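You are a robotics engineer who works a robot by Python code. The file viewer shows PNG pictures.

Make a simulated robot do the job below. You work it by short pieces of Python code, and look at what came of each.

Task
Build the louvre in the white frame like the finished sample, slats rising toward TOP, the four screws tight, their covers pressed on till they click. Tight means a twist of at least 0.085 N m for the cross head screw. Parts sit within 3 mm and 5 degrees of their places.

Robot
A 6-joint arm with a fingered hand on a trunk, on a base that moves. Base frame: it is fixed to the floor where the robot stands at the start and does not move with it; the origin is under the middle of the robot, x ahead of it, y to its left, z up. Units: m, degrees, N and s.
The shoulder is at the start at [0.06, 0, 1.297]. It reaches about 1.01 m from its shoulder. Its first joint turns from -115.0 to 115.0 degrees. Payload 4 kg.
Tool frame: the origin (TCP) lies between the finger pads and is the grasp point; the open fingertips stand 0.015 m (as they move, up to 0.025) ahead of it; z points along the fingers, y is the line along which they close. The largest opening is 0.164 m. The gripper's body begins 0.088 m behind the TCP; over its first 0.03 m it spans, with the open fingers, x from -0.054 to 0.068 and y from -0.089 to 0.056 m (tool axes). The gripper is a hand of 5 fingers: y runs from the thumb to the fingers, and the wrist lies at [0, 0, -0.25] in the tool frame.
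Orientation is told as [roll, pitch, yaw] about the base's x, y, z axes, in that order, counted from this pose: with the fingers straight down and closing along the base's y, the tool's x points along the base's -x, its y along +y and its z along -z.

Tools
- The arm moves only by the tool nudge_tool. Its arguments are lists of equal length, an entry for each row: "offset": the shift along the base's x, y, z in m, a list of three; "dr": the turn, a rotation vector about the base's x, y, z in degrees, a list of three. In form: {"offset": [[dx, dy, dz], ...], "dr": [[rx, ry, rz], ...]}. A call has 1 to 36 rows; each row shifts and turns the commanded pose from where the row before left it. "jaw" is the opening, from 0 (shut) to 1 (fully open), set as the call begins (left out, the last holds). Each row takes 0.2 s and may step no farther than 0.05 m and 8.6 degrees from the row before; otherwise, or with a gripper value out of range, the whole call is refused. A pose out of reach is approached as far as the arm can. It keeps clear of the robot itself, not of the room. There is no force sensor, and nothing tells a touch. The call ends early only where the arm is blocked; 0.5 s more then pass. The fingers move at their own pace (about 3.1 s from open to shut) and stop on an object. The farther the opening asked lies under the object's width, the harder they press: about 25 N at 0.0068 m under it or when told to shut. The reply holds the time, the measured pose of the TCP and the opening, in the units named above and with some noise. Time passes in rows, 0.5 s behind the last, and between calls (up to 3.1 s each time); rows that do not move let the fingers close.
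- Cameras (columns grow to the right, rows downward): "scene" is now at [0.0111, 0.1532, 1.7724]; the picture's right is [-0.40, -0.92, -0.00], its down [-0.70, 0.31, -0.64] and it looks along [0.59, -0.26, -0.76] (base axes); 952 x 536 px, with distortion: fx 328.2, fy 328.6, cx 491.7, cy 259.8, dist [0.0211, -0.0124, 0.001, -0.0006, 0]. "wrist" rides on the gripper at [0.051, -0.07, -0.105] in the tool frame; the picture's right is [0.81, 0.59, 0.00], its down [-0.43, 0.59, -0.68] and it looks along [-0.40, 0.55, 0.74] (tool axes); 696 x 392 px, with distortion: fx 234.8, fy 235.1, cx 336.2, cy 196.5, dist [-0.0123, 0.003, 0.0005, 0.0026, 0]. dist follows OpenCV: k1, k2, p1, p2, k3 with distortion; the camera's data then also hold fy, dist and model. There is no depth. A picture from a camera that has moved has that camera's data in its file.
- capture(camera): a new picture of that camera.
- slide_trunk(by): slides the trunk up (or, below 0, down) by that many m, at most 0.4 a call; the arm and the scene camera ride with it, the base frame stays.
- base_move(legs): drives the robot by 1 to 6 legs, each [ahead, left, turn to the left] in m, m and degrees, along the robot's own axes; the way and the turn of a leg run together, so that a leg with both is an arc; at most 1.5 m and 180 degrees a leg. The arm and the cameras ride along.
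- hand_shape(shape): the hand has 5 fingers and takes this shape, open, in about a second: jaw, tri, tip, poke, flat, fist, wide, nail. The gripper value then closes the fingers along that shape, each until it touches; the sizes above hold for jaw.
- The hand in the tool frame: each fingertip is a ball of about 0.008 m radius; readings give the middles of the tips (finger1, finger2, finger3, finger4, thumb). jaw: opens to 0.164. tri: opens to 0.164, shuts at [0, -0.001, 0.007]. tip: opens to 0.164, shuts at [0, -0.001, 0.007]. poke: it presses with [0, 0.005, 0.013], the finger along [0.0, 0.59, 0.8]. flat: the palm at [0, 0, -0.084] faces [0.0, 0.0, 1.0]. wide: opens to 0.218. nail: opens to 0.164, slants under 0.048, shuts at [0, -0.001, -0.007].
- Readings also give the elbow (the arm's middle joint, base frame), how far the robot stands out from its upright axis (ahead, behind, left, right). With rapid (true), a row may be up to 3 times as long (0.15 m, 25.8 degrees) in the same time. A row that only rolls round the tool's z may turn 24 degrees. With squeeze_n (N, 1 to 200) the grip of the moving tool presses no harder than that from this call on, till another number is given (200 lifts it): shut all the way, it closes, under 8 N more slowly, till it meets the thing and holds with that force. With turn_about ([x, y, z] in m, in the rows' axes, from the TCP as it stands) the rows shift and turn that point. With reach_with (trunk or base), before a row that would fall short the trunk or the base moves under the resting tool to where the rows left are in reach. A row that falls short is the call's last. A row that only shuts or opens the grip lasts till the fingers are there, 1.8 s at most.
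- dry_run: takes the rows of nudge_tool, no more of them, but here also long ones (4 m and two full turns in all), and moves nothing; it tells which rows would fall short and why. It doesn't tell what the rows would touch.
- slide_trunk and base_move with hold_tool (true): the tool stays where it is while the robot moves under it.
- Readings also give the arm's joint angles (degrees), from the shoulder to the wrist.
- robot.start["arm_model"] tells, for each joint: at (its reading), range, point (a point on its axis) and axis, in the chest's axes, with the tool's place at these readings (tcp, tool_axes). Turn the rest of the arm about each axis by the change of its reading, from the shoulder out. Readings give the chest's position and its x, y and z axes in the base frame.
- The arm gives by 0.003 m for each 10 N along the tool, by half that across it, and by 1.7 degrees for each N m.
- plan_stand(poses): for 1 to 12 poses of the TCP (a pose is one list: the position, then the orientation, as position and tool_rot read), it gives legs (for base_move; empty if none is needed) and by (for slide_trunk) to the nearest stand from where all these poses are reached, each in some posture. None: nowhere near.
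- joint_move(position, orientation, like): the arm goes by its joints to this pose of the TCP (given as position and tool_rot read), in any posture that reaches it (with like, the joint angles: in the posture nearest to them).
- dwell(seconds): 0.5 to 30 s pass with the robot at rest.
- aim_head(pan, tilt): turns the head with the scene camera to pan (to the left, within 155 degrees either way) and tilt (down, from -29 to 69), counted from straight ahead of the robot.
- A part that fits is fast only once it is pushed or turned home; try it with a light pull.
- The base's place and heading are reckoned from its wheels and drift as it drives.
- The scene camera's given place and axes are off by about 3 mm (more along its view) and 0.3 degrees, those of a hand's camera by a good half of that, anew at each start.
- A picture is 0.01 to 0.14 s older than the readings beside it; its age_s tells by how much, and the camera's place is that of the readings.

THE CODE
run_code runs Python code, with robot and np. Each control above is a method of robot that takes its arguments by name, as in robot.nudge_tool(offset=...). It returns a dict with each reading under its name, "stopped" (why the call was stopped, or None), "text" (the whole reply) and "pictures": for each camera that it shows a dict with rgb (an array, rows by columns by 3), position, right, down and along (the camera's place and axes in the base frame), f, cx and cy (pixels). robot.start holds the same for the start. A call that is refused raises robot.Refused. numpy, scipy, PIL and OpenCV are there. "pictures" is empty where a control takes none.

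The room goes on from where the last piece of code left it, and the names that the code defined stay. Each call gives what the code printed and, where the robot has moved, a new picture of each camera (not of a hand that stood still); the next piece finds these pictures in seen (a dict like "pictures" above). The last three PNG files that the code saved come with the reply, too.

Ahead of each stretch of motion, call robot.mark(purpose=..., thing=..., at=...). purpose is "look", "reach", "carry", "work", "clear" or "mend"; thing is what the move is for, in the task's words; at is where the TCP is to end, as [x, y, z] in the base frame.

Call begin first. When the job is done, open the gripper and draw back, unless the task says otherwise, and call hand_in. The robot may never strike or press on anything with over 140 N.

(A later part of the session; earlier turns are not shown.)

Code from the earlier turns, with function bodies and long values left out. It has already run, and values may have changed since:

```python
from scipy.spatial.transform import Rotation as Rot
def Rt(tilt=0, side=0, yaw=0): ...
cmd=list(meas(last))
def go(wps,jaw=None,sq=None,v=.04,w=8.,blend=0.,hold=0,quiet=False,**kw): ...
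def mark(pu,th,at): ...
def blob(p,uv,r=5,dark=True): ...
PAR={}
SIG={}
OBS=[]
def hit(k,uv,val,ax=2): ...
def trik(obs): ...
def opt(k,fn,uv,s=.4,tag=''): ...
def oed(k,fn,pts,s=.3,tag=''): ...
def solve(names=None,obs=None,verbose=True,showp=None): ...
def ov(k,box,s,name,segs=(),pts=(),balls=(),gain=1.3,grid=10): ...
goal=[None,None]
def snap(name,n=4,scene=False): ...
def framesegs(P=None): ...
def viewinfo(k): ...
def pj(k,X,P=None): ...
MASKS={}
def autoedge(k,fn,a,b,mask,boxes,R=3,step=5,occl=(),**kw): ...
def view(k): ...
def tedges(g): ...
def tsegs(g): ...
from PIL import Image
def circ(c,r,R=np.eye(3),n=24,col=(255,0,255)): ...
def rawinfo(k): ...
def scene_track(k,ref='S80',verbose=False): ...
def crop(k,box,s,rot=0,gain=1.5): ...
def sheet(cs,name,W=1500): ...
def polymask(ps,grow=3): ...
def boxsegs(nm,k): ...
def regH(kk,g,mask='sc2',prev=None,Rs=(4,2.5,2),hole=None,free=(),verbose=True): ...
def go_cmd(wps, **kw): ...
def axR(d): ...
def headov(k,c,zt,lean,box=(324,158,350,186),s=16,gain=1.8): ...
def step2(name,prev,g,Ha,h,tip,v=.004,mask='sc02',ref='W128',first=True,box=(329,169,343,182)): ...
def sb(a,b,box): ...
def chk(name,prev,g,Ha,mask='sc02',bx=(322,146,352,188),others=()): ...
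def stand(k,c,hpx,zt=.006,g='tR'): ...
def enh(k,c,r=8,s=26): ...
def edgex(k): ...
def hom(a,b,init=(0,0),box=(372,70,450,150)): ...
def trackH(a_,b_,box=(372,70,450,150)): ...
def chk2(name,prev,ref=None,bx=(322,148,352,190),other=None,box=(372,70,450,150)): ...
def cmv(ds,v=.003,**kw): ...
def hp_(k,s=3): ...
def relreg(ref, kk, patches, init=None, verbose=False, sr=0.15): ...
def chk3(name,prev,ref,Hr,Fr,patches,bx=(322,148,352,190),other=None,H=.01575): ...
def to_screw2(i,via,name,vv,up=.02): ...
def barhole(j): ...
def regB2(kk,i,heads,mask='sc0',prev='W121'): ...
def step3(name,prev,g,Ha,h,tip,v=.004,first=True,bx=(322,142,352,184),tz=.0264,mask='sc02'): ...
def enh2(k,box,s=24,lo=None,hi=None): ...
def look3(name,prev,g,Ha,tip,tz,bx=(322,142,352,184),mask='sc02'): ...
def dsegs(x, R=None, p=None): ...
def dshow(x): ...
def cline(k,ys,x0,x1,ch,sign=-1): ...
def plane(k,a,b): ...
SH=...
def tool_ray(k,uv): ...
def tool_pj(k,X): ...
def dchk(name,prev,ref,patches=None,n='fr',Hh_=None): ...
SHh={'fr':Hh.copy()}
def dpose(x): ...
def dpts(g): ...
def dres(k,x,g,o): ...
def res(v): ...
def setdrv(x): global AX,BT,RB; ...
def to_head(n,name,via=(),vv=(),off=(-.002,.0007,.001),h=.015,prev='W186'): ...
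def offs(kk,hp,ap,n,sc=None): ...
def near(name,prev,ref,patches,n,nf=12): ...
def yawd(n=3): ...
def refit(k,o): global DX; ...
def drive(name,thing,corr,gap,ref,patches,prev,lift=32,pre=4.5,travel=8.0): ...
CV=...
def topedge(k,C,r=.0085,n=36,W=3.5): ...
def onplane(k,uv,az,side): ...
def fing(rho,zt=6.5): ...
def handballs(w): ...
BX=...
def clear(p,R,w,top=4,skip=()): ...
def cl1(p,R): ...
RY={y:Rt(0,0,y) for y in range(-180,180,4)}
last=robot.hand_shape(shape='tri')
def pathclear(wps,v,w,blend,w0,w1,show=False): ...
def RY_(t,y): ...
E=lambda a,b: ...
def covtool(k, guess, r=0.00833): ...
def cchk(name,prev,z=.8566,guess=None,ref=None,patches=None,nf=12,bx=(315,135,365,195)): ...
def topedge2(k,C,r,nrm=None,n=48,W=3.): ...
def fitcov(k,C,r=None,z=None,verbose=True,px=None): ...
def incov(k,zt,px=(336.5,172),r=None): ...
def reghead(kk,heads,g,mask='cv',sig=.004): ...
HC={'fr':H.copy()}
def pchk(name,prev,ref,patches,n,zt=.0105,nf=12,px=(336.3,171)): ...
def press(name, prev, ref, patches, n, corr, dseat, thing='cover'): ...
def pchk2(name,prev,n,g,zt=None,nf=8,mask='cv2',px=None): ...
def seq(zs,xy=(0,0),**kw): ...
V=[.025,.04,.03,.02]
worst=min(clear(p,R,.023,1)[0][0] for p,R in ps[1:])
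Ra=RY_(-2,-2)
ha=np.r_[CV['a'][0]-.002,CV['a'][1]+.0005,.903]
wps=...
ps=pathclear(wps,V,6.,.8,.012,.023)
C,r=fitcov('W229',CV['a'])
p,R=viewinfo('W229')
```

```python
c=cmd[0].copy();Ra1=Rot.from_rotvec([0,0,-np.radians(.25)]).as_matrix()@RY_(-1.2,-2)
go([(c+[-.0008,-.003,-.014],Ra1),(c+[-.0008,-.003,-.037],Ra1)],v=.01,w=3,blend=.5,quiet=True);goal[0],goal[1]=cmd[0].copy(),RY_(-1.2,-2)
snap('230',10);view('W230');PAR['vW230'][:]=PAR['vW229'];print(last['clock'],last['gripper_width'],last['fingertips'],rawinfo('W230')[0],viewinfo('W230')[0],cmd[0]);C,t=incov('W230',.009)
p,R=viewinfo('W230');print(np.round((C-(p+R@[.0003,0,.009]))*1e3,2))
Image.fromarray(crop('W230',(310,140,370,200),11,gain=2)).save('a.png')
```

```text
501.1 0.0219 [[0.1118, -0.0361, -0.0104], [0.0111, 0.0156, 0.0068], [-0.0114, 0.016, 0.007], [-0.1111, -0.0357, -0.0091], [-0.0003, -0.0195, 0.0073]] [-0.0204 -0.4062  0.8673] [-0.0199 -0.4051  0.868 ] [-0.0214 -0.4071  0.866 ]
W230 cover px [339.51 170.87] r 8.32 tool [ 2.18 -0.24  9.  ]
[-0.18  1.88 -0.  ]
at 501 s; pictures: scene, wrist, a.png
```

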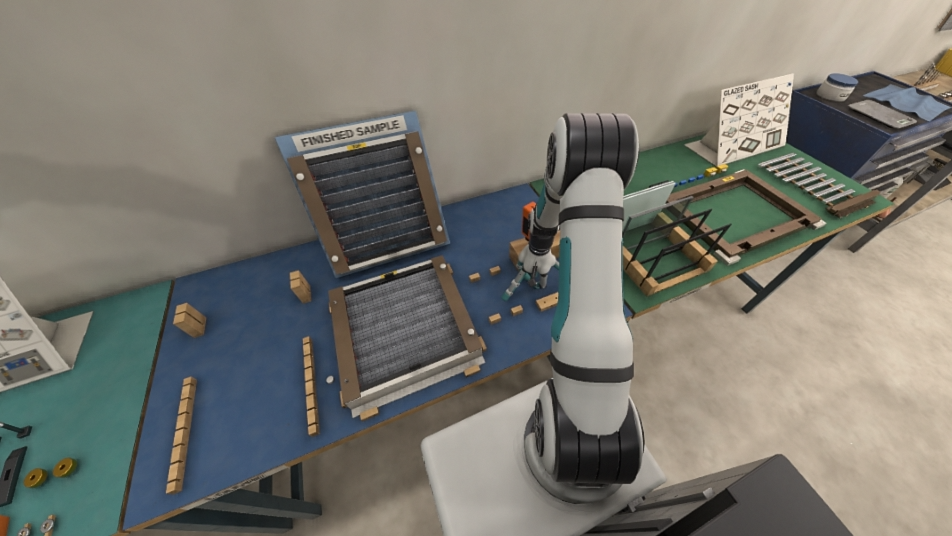

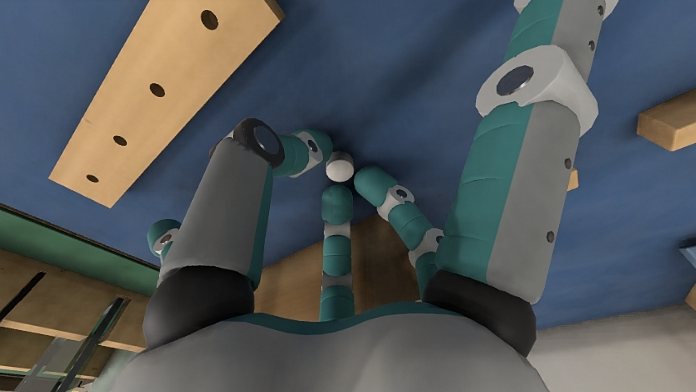

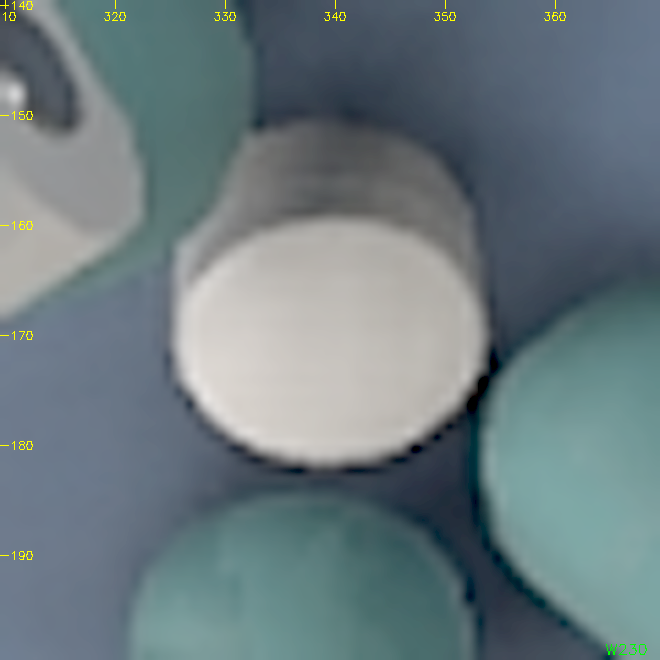

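```python
seq([-1.4]*3,xy=(.2,1.4),jaw=.013/.164,sq=2);print(last['clock'],last['gripper_width'],last['fingertips'])
if last['gripper_width']>.0172: seq([0]);print(last['gripper_width'])
snap('231',6);view('W231');PAR['vW231'][:]=PAR['vW229'];print(rawinfo('W231')[0]);incov('W231',.009)
mark('carry','cover',np.r_[SH['fl'][:2],.917])
cmv([(-1,0,16)],v=.006)
snap('232',8);view('W232');PAR['vW232'][:]=PAR['vW229'];incov('W232',.009);print(last['gripper_width'])
sheet([crop(k,(310,140,370,200),11,gain=2) for k in('W231','W232')],'a.png',1320)
for y in(0,-10,-20): print(y,clear(np.r_[SH['fl'][:2],.913],Rt(0,0,y),.016,3,skip=('frame',)))
Rl=Rt(0,0,-5);hl=np.r_[SHh['fl'][:2]+[-.0012,.000],.962]
wps=[(np.array([-.032,-.395,.925]),RY_(-1,-2)),(np.array([-.03,-.30,.975]),Rt(0,0,-3)),(hl+[-.015,-.05,.014],Rl),(hl,Rl)]
V=[.02,.04,.045,.022]
ps=pathclear(wps,V,6.,.8,.016,.016)
```

```text
502.1 0.0189 [[0.1086, -0.0356, -0.0086], [0.009, 0.0128, 0.006], [-0.009, 0.0131, 0.0059], [-0.1056, -0.0335, -0.0037], [0.0004, -0.0167, 0.0053]]
0.0189
[-0.0213 -0.4062  0.8655]
W231 cover px [336.74 173.13] r 8.38 tool [-0.16  0.16  9.01]
W232 cover px [336.89 173.24] r 8.31 tool [-0.14  0.29  9.01]
0.0185
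0 [(35.9, 'stop2', 'f2'), (50.5, 'rail', 'f1'), (51.2, 'sample', 'f2')]
-10 [(36.2, 'stop2', 'f2'), (47.5, 'sample', 'f2'), (60.8, 'rail', 'f1')]
-20 [(36.8, 'stop2', 'f2'), (44.9, 'sample', 'f2'), (64.4, 'stand', 'f1')]
18 rows; worst [(14.4, 'block', 'f2', 0), (23.1, 'slider', 'f3', 1), (31.2, 'slider', 'f3', 2)]
every row is in reach
fingertips at the last pose, as now bent (base frame): [[0.777, -0.042, 0.969], [0.807, -0.149, 0.956], [0.804, -0.167, 0.956], [0.739, -0.256, 0.968], [0.778, -0.153, 0.956]]
at 504 s; pictures: scene, wrist, a.png
```

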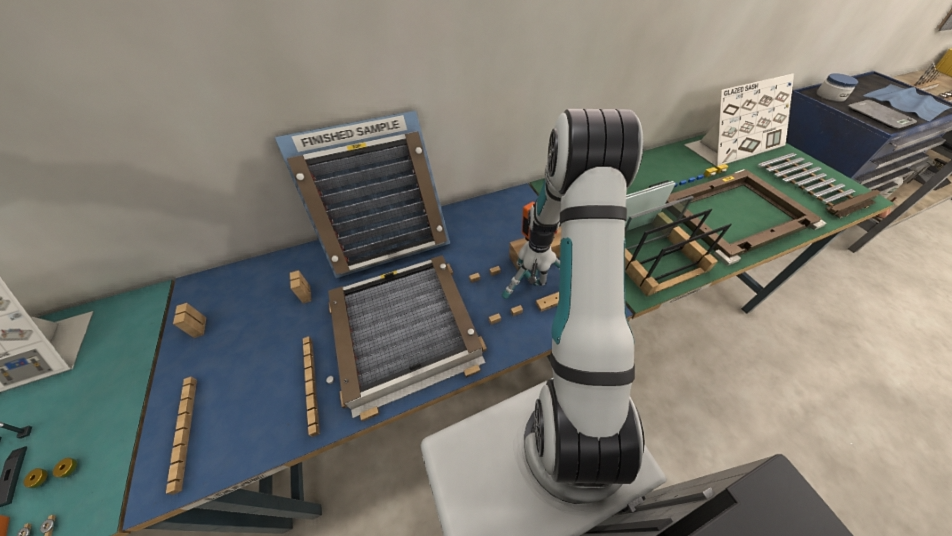

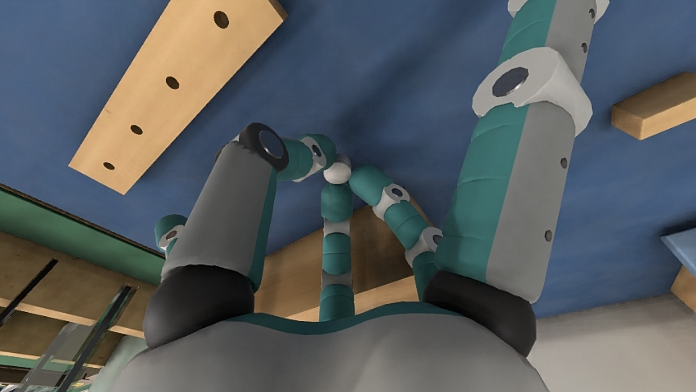

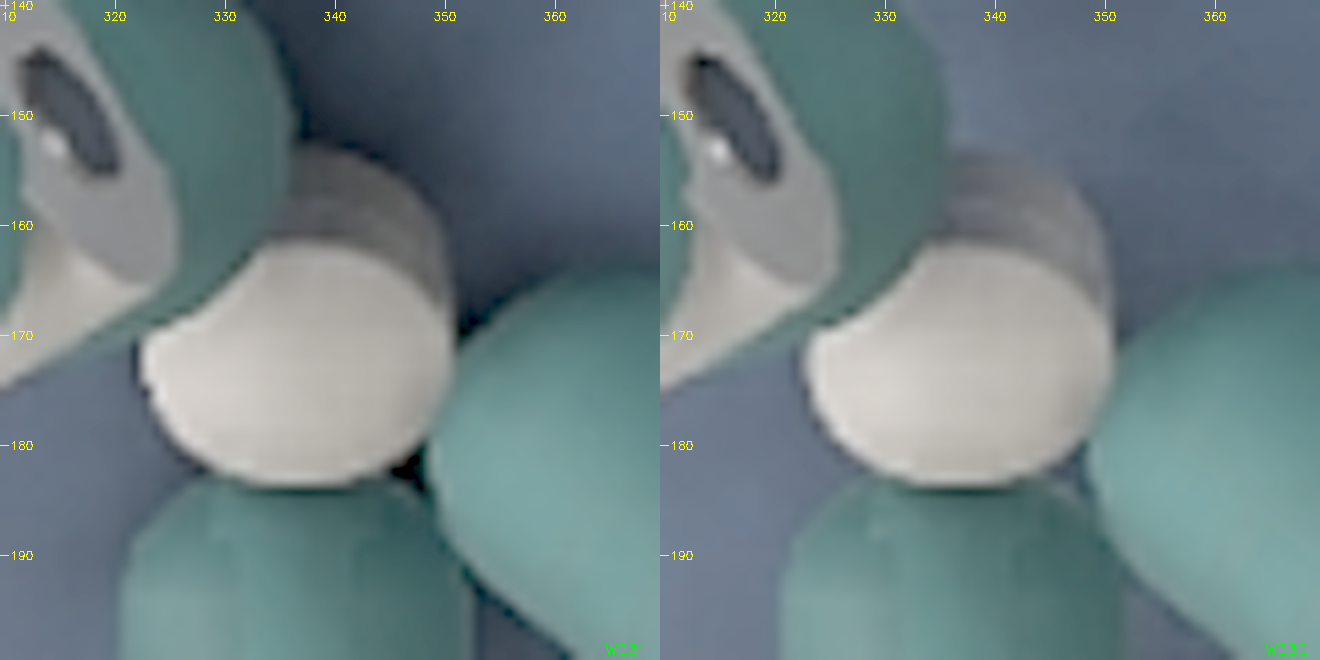

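```python
go_cmd(wps,v=V,w=6.,blend=.8,hold=1,sq=3)
snap('233',16,scene=True);view('W233');PAR['vW233'][:]=PAR['vW170']
print(last['clock'],last['gripper_width'],cmd[0],viewinfo('W233')[0],rawinfo('W233')[0]);incov('W233',.009)
p,R=regH('W233','tL',mask='cv2');print(p,(p-cmd[0])*1e3,pj('W233',np.r_[SHh['fl'][:2],.9022]))
ov('W233',(0,0,696,392),2,'w.png',segs=tsegs('tR')+tsegs('tL')+framesegs()[:4]+framesegs()[8:12],grid=50)
Image.fromarray(crop('W233',(310,115,370,195),11,gain=1.6)).save('a.png')
```

```text
508.2 0.0185 [0.1083 0.1595 0.962 ] [0.1121 0.1587 0.9592] [0.1101 0.1597 0.9605]
W233 cover px [336.59 173.72] r 8.12 tool [-0.5   0.47  9.  ]
vW233 [ 0.2  0.7  3.1 -1.   0.2 -0.5] +- [0.5 0.6 0.8 2.4 2.3 1.9]

[('ttLin', 14), ('ttLout', 14), ('@eo1', 12), ('@ei1', 4)]
[0.1122 0.1581 0.9588] [ 3.944  -1.3593 -3.1984] [[335.8569 131.1565]]
at 508 s; pictures: scene, wrist, w.png, a.png
```

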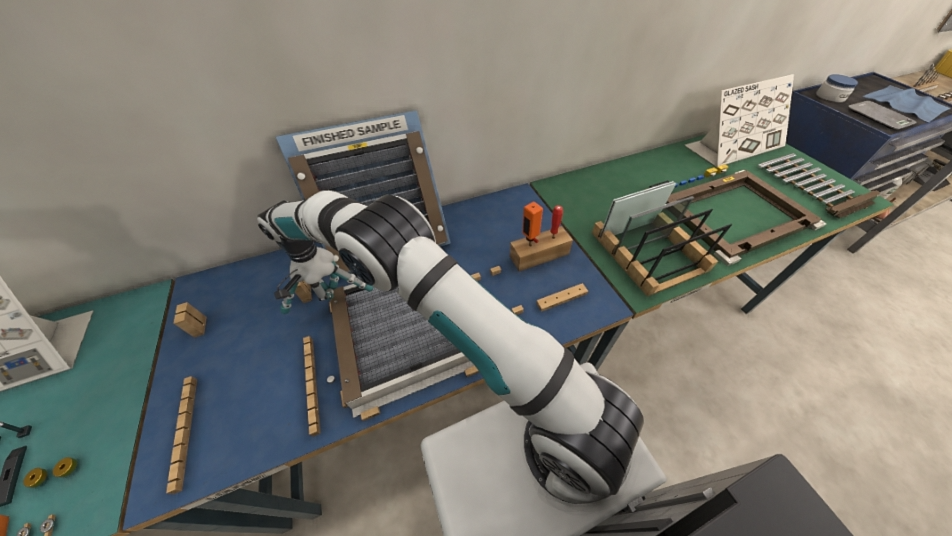

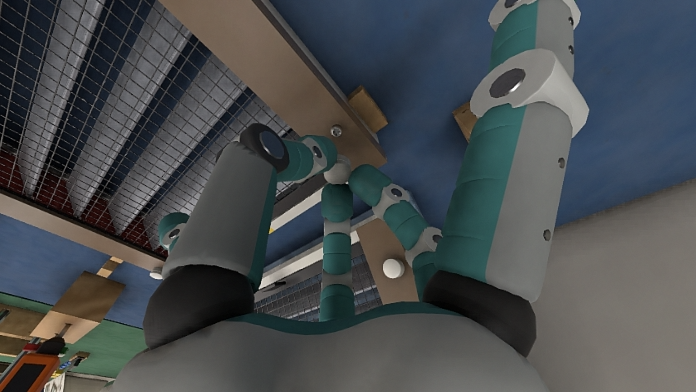

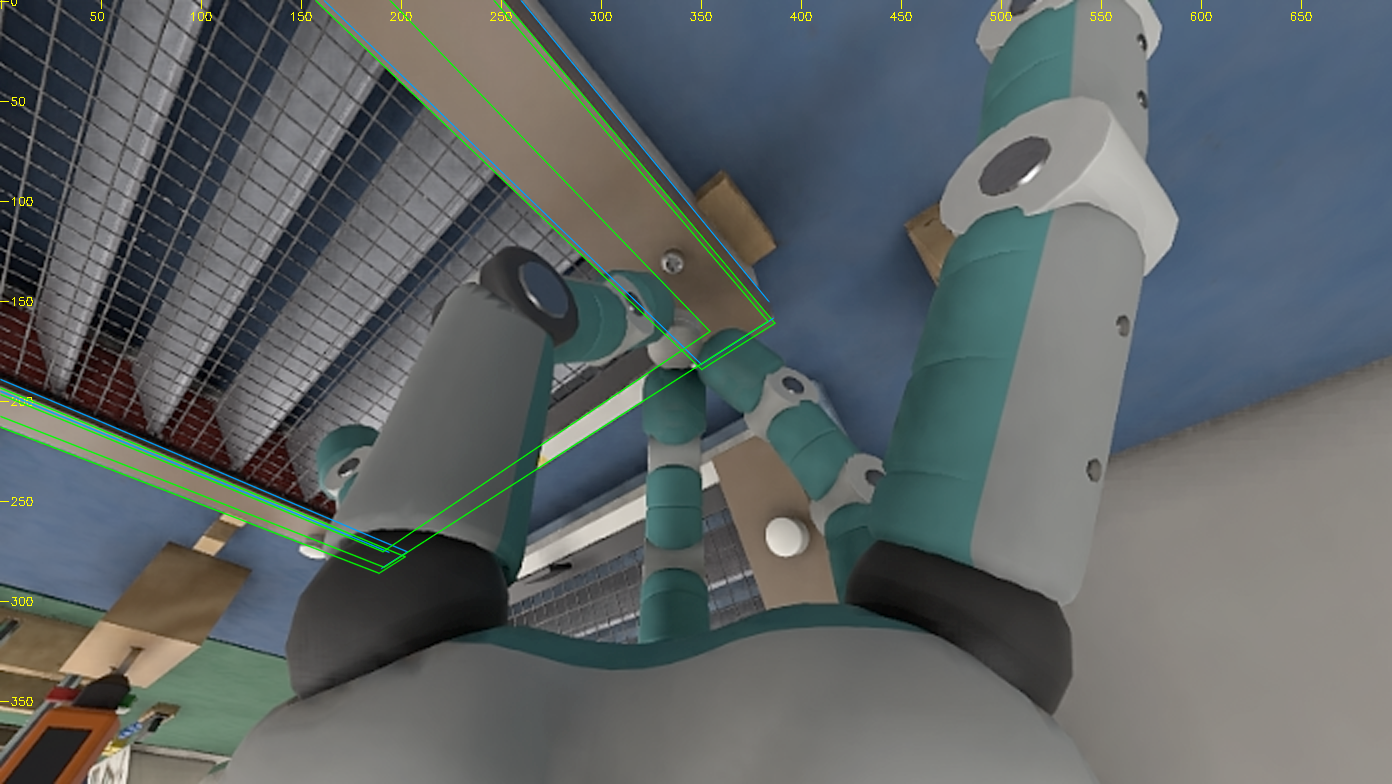

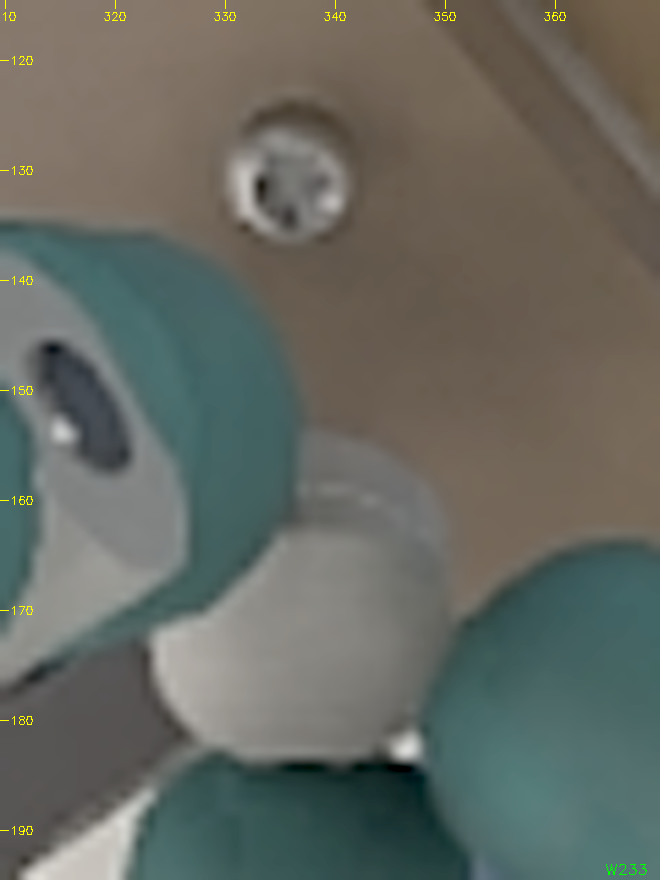

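```python
H=hit('W233',(336.0,131.4),.9022);HC['fl']=H.copy();C,t=incov('W233',.008,r=.0083,px=(336.6,173.6));d=(H-C)*1e3;p,R=viewinfo('W233');print(H,d,'raw',rawinfo('W233')[0])
mark('carry','cover',cmd[0]+d*1e-3+[0,0,.0055])
dz=-(p[2]-(.9027+.0167+.003))*1e3
cmv([(d[0],d[1],-15),(0,0,dz+15)],v=.013,blend=.5,hold=1)
a=pchk2('234','W233','fl','tL',zt=.008,px=(336.6,173.6),nf=12)
PT9=[(361,86,10,.861),(386,122,9,.861),(385,160,8,.897),(455,112,9,.848),(190,40,16,.896),(230,90,14,.896),(120,100,20,.895),(393,268,14,.96),(112,257,9,.86)]
v0=PAR['vW234'].copy();p1,R1=viewinfo('W234');C1,t1=incov('W234',.008,r=.0083,px=(336.6,173.6));print('edges: head-cover',np.round((H-C1)*1e3,2))
print(relreg('W233','W234',PT9,init='W233')[2:]);C1,t1=incov('W234',.008,r=.0083,px=(336.6,173.6));print('patches: head-cover',np.round((H-C1)*1e3,2),viewinfo('W234')[0]);PAR['vW234']=v0
sheet([a,crop('W234',(312,138,362,192),10,gain=2)],'t.png',1000)
```

```text
W233 cover px [336.93 173.76] r 8.25 tool [ 0.1 -0.   8. ]
[0.1097 0.1594 0.9022] [ -2.5246   1.2034 -48.6016] raw [0.1101 0.1597 0.9605]
W234 t 509.4 w 0.0185 hand [0.1098 0.1601 0.9226] reg-cmd [ 4.  -0.6 -3. ] raw-cmd z -1.3 head in tool [-0.71  0.08 20.39] cover px [337.1  173.74] seated px [335.97 167.72] => mm up 6.4
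W234 cover px [337.1  173.74] r 8.3 tool [0.19 0.05 8.  ]
edges: head-cover [ -0.08  -0.87 -12.39]
(4, 0.52)
W234 cover px [337.07 173.75] r 8.29 tool [0.17 0.04 8.  ]
patches: head-cover [  0.38  -0.91 -13.26] [0.1093 0.1602 0.9235]
at 509 s; pictures: scene, wrist, t.png
```

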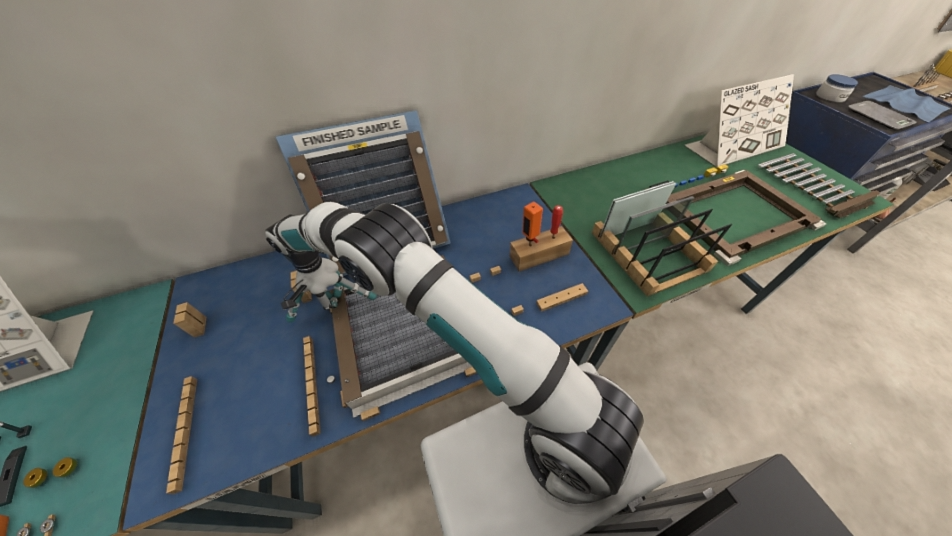

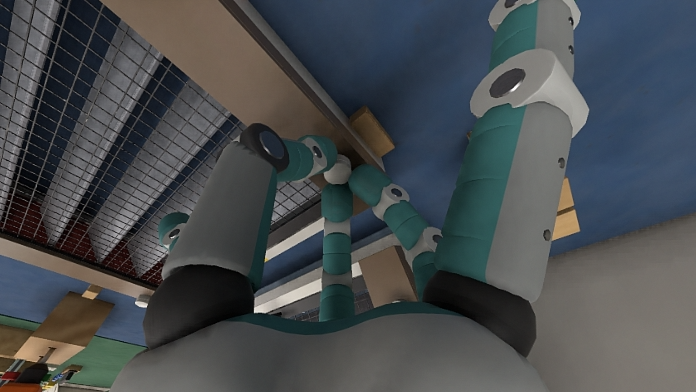

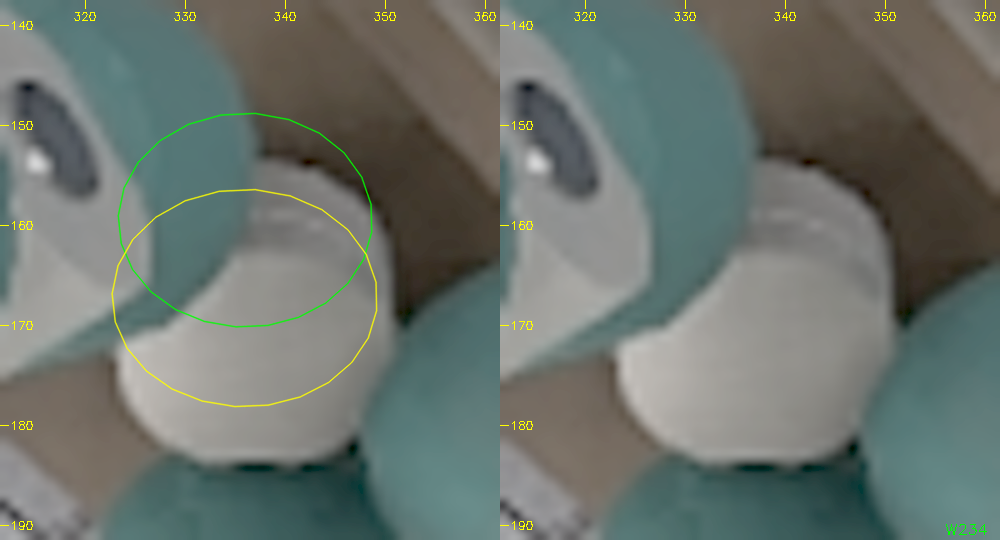

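```python
def setpress(name,prev,n,g,xy,down,zt):
    seq([-1,-3.3,-down],xy=xy)
    a=pchk2(name+'a',prev,n,g,zt=zt,nf=4,px=(336.8,173.3));z=viewinfo('W'+name+'a')[0][2]
    C,r=fitcov('W'+name+'a',viewinfo('W'+name+'a')[0],z=z-zt,px=(336.8,173.3),r=.0083,verbose=False)
    up=pj('W'+name+'a',C)[0][1]-pj('W'+name+'a',np.r_[HC[n][:2],.9077])[0][1]
    if up>2.6: print('cover stands high, stop');sheet([a],'t.png',500);return False
    mark('work','cover',cmd[0]+[0,0,-.001]);rise=(.9262-z)*1e3
    seq([0,1.5,5,rise],jaw=.0225/.164,sq=10)
    seq([0,0,-1.5,-3.5,-6,-8.5,-10.5,-10.5],jaw=.004/.164,sq=25);print(last['gripper_width'],last['fingertips'])
    b=pchk2(name+'b','W'+name+'a',n,g,zt=.014,px=(336.5,167),nf=3)
    sheet([a,b],'t.png',1000);return True
setpress('235','W234','fl','tL',(.1,-.8),6.2,.008)
```

```text
W235a t 510.3 w 0.0187 hand [0.1083 0.1588 0.9178] reg-cmd [ 2.5 -1.1 -1.6] raw-cmd z 0.8 head in tool [ 0.77  1.34 15.6 ] cover px [336.98 174.28] seated px [339.1  172.56] => mm up 1.7
0.0071 [[0.0973, -0.0317, 0.0009], [0.0055, 0.0052, 0.004], [-0.0063, 0.0035, 0.004], [-0.0907, -0.0293, 0.0045], [-0.0001, -0.006, 0.0028]]
W235b t 514.3 w 0.0071 hand [0.1105 0.1586 0.9228] reg-cmd [ 4.7 -1.2  5.5] raw-cmd z 7.6 head in tool [ 0.6  -1.03 20.6 ] cover px [337.12 169.28] seated px [336.7  165.38] => mm up 4.1
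at 514 s; pictures: scene, wrist, t.png
```

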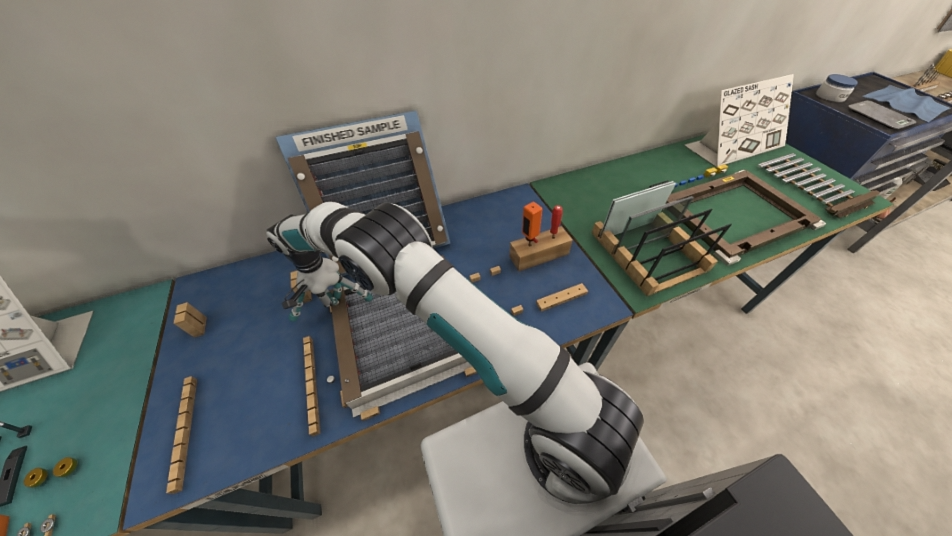

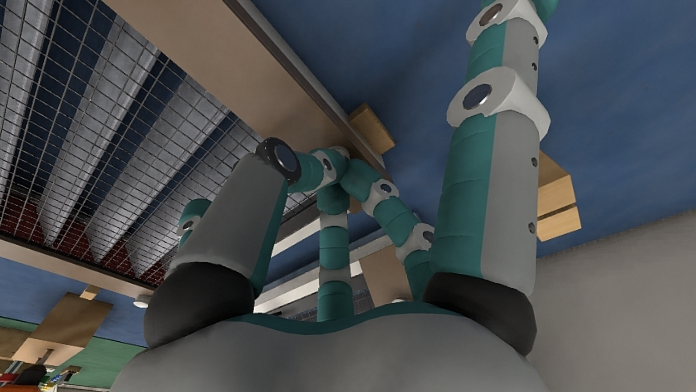

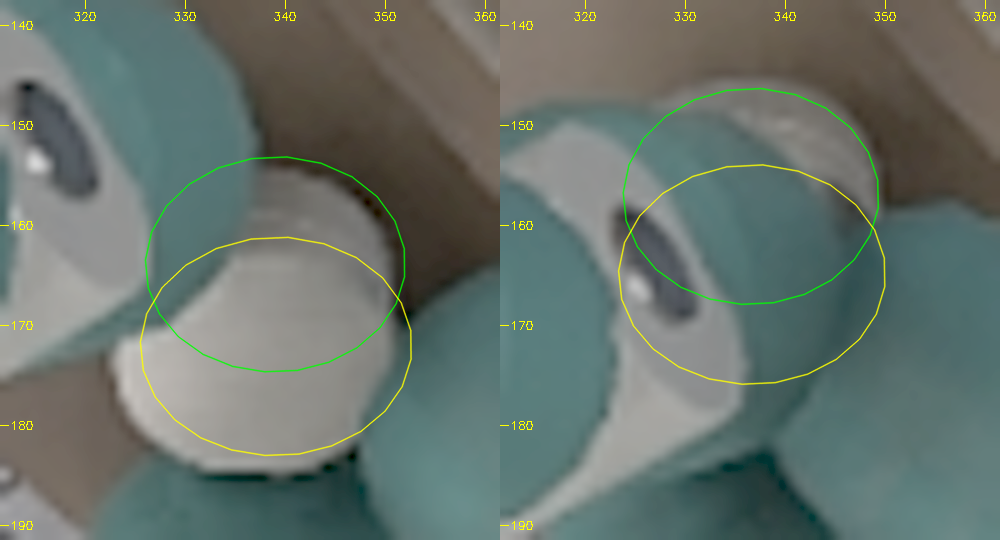

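```python
def rho(): t=np.array(last['fingertips'])[[1,2,4]];return np.hypot(t[:,0],t[:,1]).mean()*1e3
def pulltest(name,prev,n,g,xy,down=9.0):
    seq([5,10.5])
    seq([0,0,-1,-4,-7,-down],xy=xy,jaw=.0215/.164,sq=10)
    seq([0],jaw=.013/.164,sq=2)
    for i in range(3):
        print('w',last['gripper_width'],'rho',round(rho(),1),last['fingertips'][0])
        if rho()<16.4: break
        seq([0])
    a=pchk2(name+'a',prev,n,g,nf=5)
    seq([1,2,3.2]);print('rho',round(rho(),1))
    b=pchk2(name+'b',prev,n,g,zt=.012,px=(336.5,170),nf=6)
    sheet([a,b],'t.png',1000)
pulltest('236','W235a','fl','tL',(0,.3))
```

```text
w 0.0174 rho 15.0 [0.1091, -0.036, -0.007]
W236a t 518.7 w 0.0174 hand [0.1093 0.1599 0.917 ] reg-cmd [ 3.4 -0.3 -1.8] raw-cmd z -0.5 head in tool [-0.45  0.47 14.81] cover px [336.78 173.48] seated px [336.68 173.37] => mm up 0.1
rho 14.6
W236b t 519.7 w 0.0174 hand [0.1079 0.1595 0.9206] reg-cmd [ 2.1 -0.7 -1.3] raw-cmd z 0.7 head in tool [ 0.08  1.78 18.44] cover px [339.05 171.25] seated px [338.59 170.79] => mm up 0.5
at 520 s; pictures: scene, wrist, t.png
```

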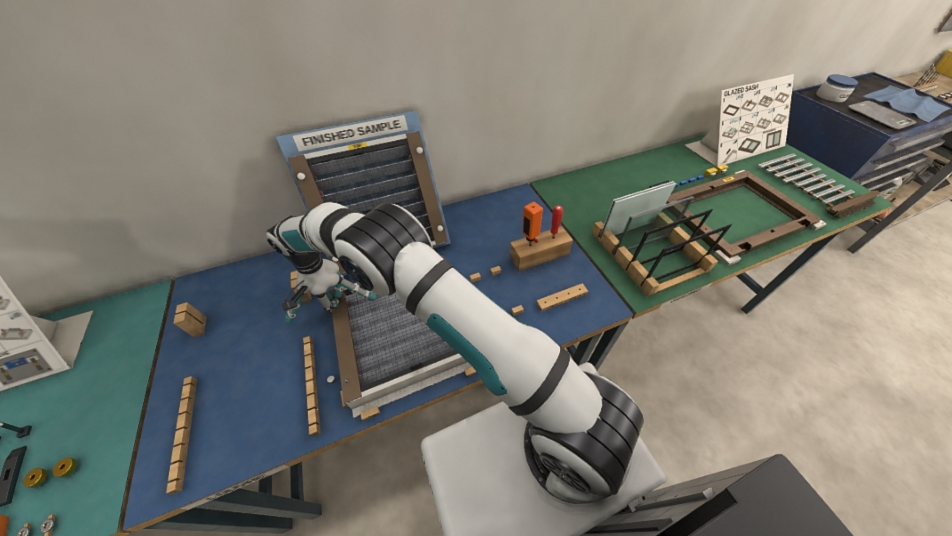

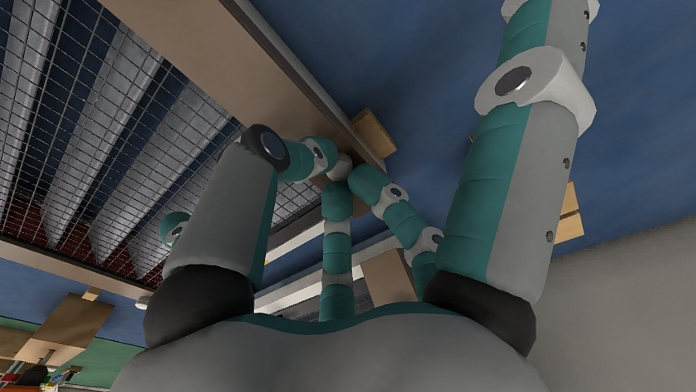

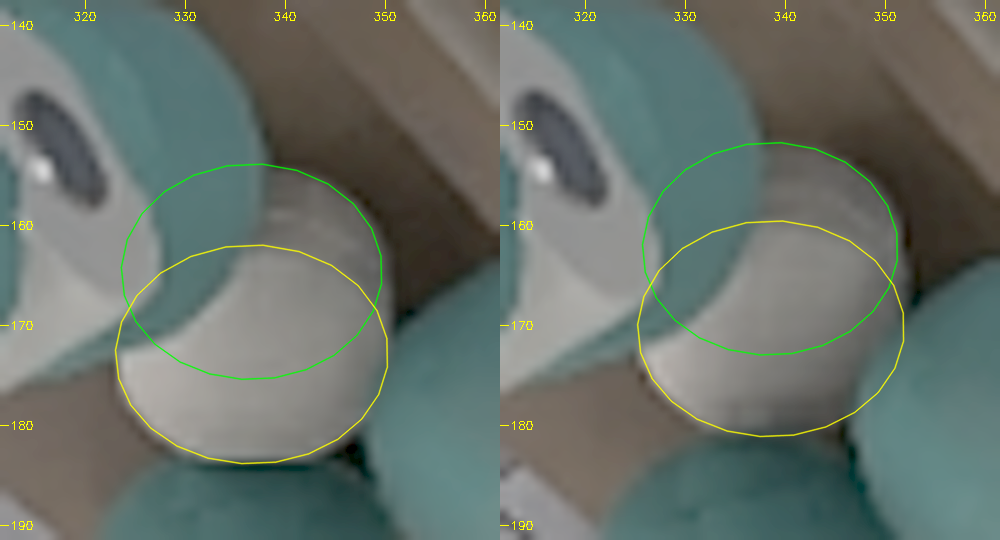

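```python
scene_track('S233');scene_track('S229')
print('d now',hit('S233',(330.3,378.6),.856),blob if False else '')
Image.fromarray(crop('S229',(295,360,385,450),10,gain=1.2)).save('a.png')
Bl,N=handballs(.0215)
BX['sill']=(-.188,.001,.008,.171,.848,.858)
for u in(-.17,-.18,-.19,-.195,-.2):
    res_=sorted(((cl1(np.array([u,v,.866]),R),round(v,3),y) for v in np.arange(.204,.230,.001) for y,R in RY.items() if -70<y<40),key=lambda a:-a[0][0])
    print(u,[(round(float(a[0][0])*1e3,1),)+a[0][1:]+(float(a[1]),a[2]) for a in res_[:3]])
def Rpush(th,y):
    R=Rt(0,0,y);e=R@np.array([np.cos(np.radians(198)),np.sin(np.radians(198)),0]);ax=np.cross([0,0,1.],e);return Rot.from_rotvec(ax*np.radians(th)).as_matrix()@R
F4=np.array([-.1115,-.0362,-.0103])
for th in(24,28,32):
    R=Rpush(th,10);p=np.array([-.06,.2097,.8585])-R@F4;Bl2,N2=handballs(.013);X=p+Bl2[:,:3]@R.T
    low=min((X[i,2]-Bl2[i,3]-.848,N2[i]) for i in range(len(N2)) if N2[i]!='f4')
    print(th,p,'lowest other',round(low[0]*1e3,1),low[1],clear(p,R,.013,3),'cover px',np.round(tool_pj('W236b',(np.array([-.078,.2097,.8566])-p)@R)[0]),'tip px',np.round(tool_pj('W236b',F4)[0]))
```

```text
S233 9 patches, rms 0.056
S229 11 patches, rms 0.048
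d now [-0.0873  0.2093  0.856 ] 
-0.17 [(1.6, 'rail', 'f2', 0.217, 0), (1.3, 'frame', 'f3', 0.219, -4), (1.1, 'frame', 'f3', 0.216, 0)]
-0.18 [(2.1, 'rail', 'f2', 0.213, 8), (1.9, 'frame', 'f3', 0.214, 4), (1.9, 'stop', 'f3', 0.212, 8)]
-0.19 [(2.3, 'stop', 'f3', 0.211, 12), (2.1, 'rail', 'f2', 0.213, 8), (1.9, 'frame', 'f3', 0.214, 4)]
-0.195 [(3.2, 'rail', 'th', 0.211, -56), (3.1, 'stop', 'f2', 0.21, -56), (2.5, 'rail', 'th', 0.212, -56)]
-0.2 [(5.9, 'stop', 'f2', 0.212, -56), (5.3, 'rail', 'th', 0.213, -56), (5.2, 'frame', 'f3', 0.21, -52)]
24 [-0.0445  0.3199  0.8968] lowest other 31.1 f3 [(19.7, 'rail', 'f4'), (26.1, 'frame', 'f4'), (61.1, 'stop', 'f4')] cover px [142. 217.] tip px [167. 235.]
28 [-0.0449  0.317   0.9044] lowest other 38.7 f3 [(21.3, 'rail', 'f4'), (26.0, 'frame', 'f4'), (61.1, 'stop', 'f4')] cover px [142. 218.] tip px [167. 235.]
32 [-0.0454  0.3136  0.9119] lowest other 46.1 f3 [(22.7, 'rail', 'f4'), (25.9, 'frame', 'f4'), (61.0, 'stop', 'f4')] cover px [141. 218.] tip px [167. 235.]
at 520 s; pictures: a.png
```

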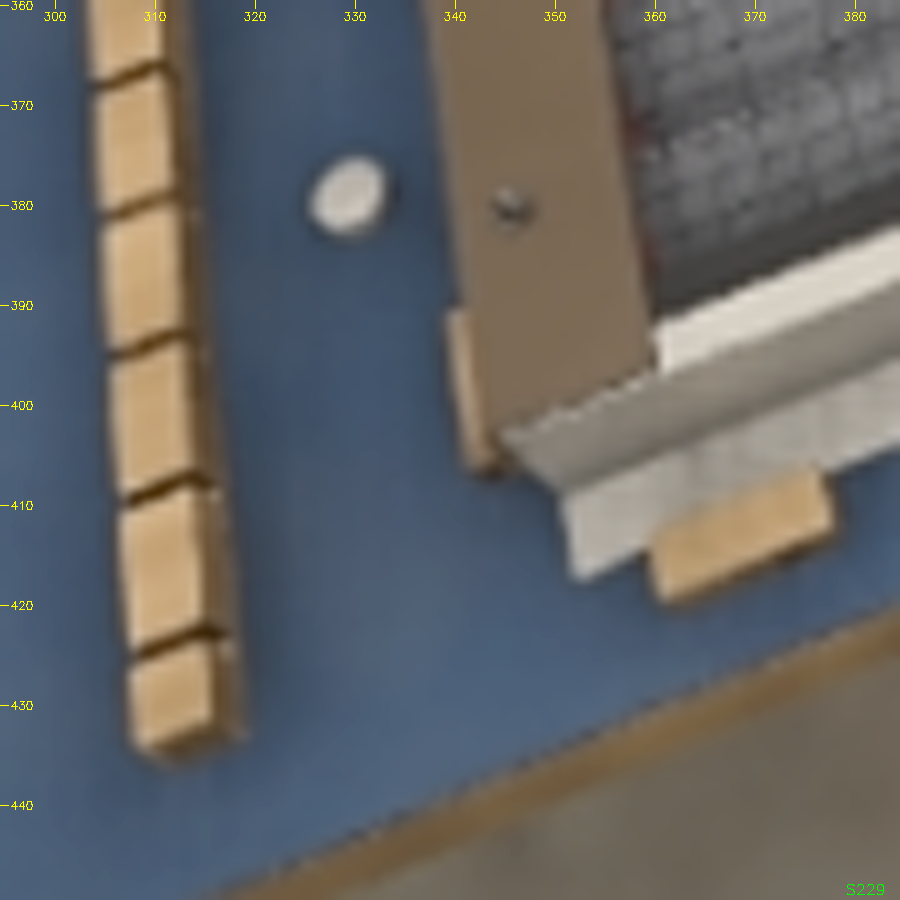

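```python
print('edge',hit('S229',(314,449.5),.848),hit('S229',(385,419.5),.848),'sill',hit('S229',(352,417.5),.85))
Rp=Rpush(28,-8);tip0=np.array([-.0625,.2097,.882]);p0=tip0-Rp@F4;print(p0)
wps=[(cmd[0]+[-.002,.002,.016],Rt(0,0,-5)),(np.array([.075,.205,.975]),Rpush(8,-6)),(p0+[.012,-.005,.025],Rpush(26,-8)),(p0,Rp)]
V=[.006,.03,.035,.015]
ps=pathclear(wps,V,6.,.7,.013,.013)
mark('reach','cover',p0)
go_cmd(wps,v=V,w=6.,blend=.7,hold=1,sq=10)
snap('237',16,scene=True);view('W237');PAR['vW237'][:]=PAR['vW160'];scene_track('S237')
p,R=viewinfo('W237');tip=p+R@np.array(last['fingertips'][3]);print(last['clock'],last['gripper_width'],last['fingertips'],cmd[0],p,rawinfo('W237')[0],'tip',tip)
ov('W237',(0,0,696,392),2,'w.png',segs=tsegs('tR')+tsegs('tL')+framesegs()[:4]+framesegs()[8:12]+circ(CV['d'],.0083),balls=[(tip,.01)],grid=50)
ov('S237',(290,325,370,405),10,'a.png',segs=circ(CV['d'],.0083),balls=[(tip,.01)])
```

```text
edge [-0.2336  0.2604  0.848 ] [-0.2353  0.1023  0.848 ] sill [-0.2003  0.1725  0.85  ]
[-0.015   0.3071  0.9279]
12 rows; worst [(9.3, 'frame', 'f2', 0), (14.8, 'frame', 'f2', 1), (15.6, 'frame', 'f4', 8)]
every row is in reach
fingertips at the last pose, as now bent (base frame): [[0.67, 0.104, 0.974], [0.699, 0.011, 0.928], [0.697, -0.005, 0.92], [0.633, -0.081, 0.879], [0.673, 0.009, 0.921]]
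S237 7 patches, rms 0.041
522.5 0.0129 [[0.1132, -0.0363, -0.0115], [0.0088, 0.012, 0.0063], [-0.0075, 0.012, 0.0064], [-0.112, -0.0359, -0.0108], [0.0, -0.0138, 0.0072]] [-0.015   0.3071  0.9279] [-0.0131  0.3074  0.9254] [-0.0144  0.3077  0.9263] tip [-0.0605  0.2091  0.8803]
at 523 s; pictures: scene, wrist, w.png, a.png
```

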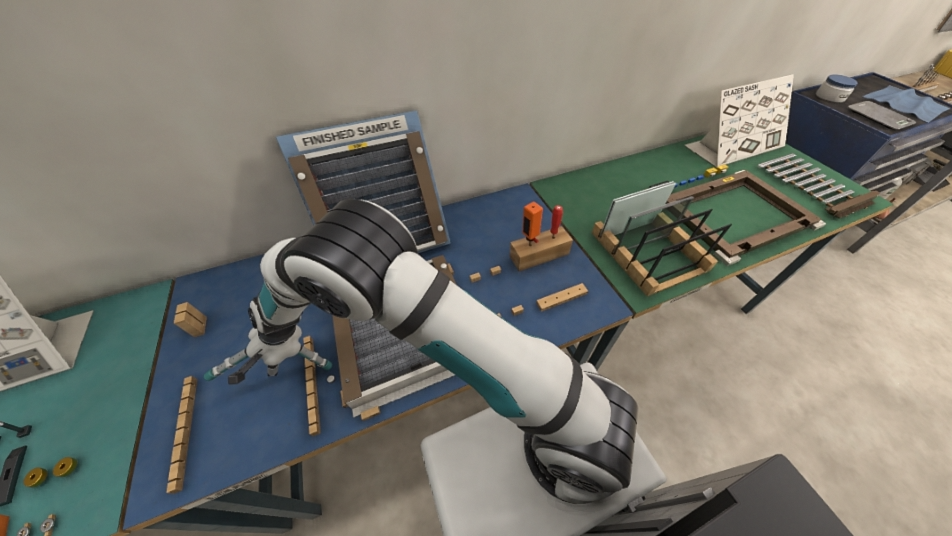

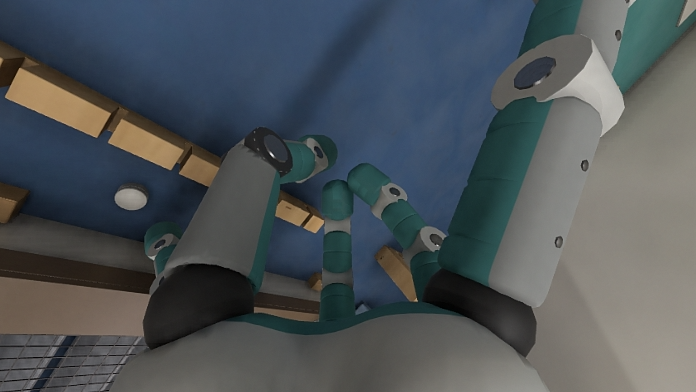

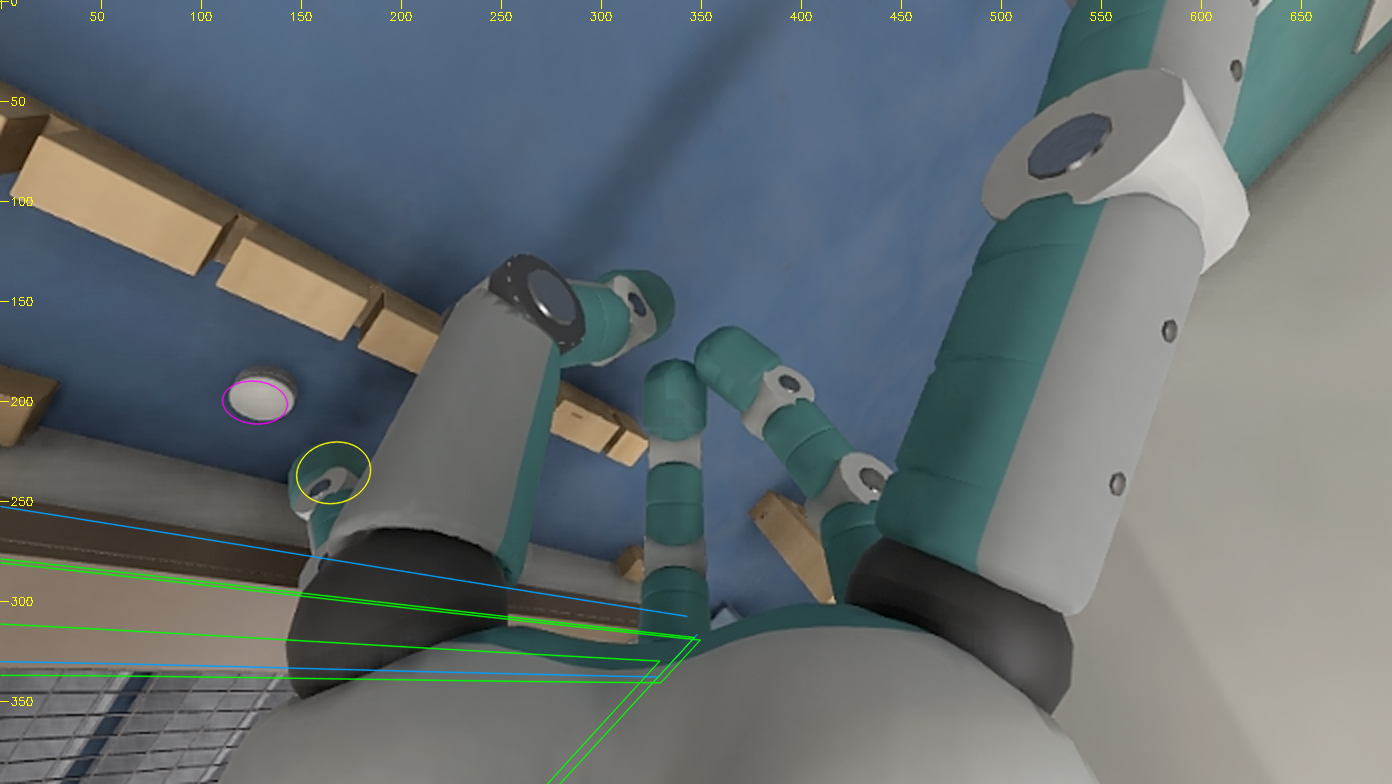

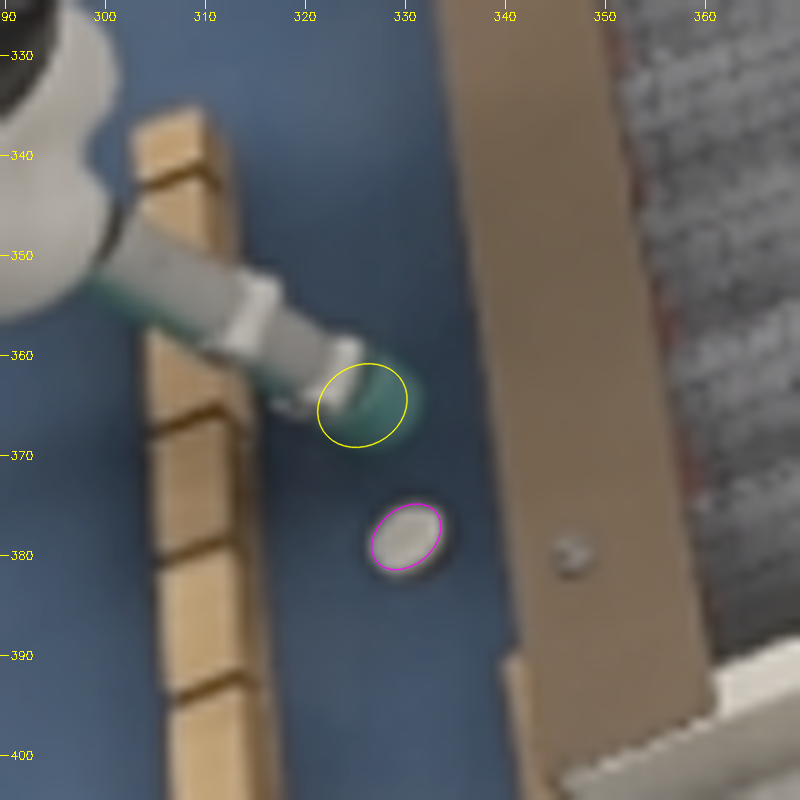

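```python
kk='W237';p,R=viewinfo(kk);C,r=fitcov(kk,CV['d'],px=(131,198))
OBS[:]=[o for o in OBS if o[1]!=kk];SIG['v'+kk]=(PAR['v'+kk].copy(),np.r_[[.003]*3,np.radians([.15]*3)])
cpx=pj(kk,C)[0];opt(kk,lambda P:CV['d'],cpx,.3,'c');solve(['v'+kk],[o for o in OBS if o[1]==kk],verbose=False)
TE=tedges('tL');MASKS['pu']=MASKS['cv2']|polymask([[(140,215),(190,215),(160,300),(140,300)]],3)
for it in range(2):
    OBS[:]=[o for o in OBS if o[1]!=kk];opt(kk,lambda P:CV['d'],cpx,.3,'c')
    for n in('in','out'):
        a,b=TE[n](PAR);q=autoedge(kk,TE[n],a+.03*(b-a),b-.03*(b-a),MASKS['pu'],[],3,step=3);print(n,len(q))
        if len(q)>=4: oed(kk,TE[n],q[np.unique(np.linspace(0,len(q)-1,14).round().astype(int))],.4,'t'+n)
    solve(['v'+kk],[o for o in OBS if o[1]==kk])
p,R=viewinfo(kk);print(p,(p-cmd[0])*1e3,'model tip',p+R@F4,'r',fitcov(kk,CV['d'])[1])
sheet([enh2(kk,(138,212,192,266),12),enh2('S237',(316,352,338,374),28)],'a.png',1300)
X,e=trik([(kk,(161.5,236)),('S237',(327.3,365))]);print(X,e,'in tool',np.round(R.T@(X-p)*1e3,1))
```

```text
W237 centre [-0.0859  0.2118  0.8566] r 8.29 n 48 rms 0.09 px [130.7 199.1]
in 39
out 62
vW237 [-0.5  1.6 -0.1 -1.4  0.4 -0.3] +- [0.6 0.5 0.6 2.  2.5 2.2]

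in 40
out 64
vW237 [-0.5  1.5 -0.1 -1.7  0.4 -0.3] +- [0.6 0.5 0.6 2.  2.5 2.2]

W237 centre [-0.0868  0.2096  0.8566] r 8.36 n 48 rms 0.1 px [130.6 199.1]
[-0.014  0.306  0.927] [ 0.9956 -1.0446 -0.9185] model tip [-0.0617  0.2085  0.8816] r 0.008358220624186563
[-0.0633  0.2055  0.8811] [0.8, 0.8] in tool [-114.5  -37.3  -11.5]
at 523 s; pictures: a.png
```

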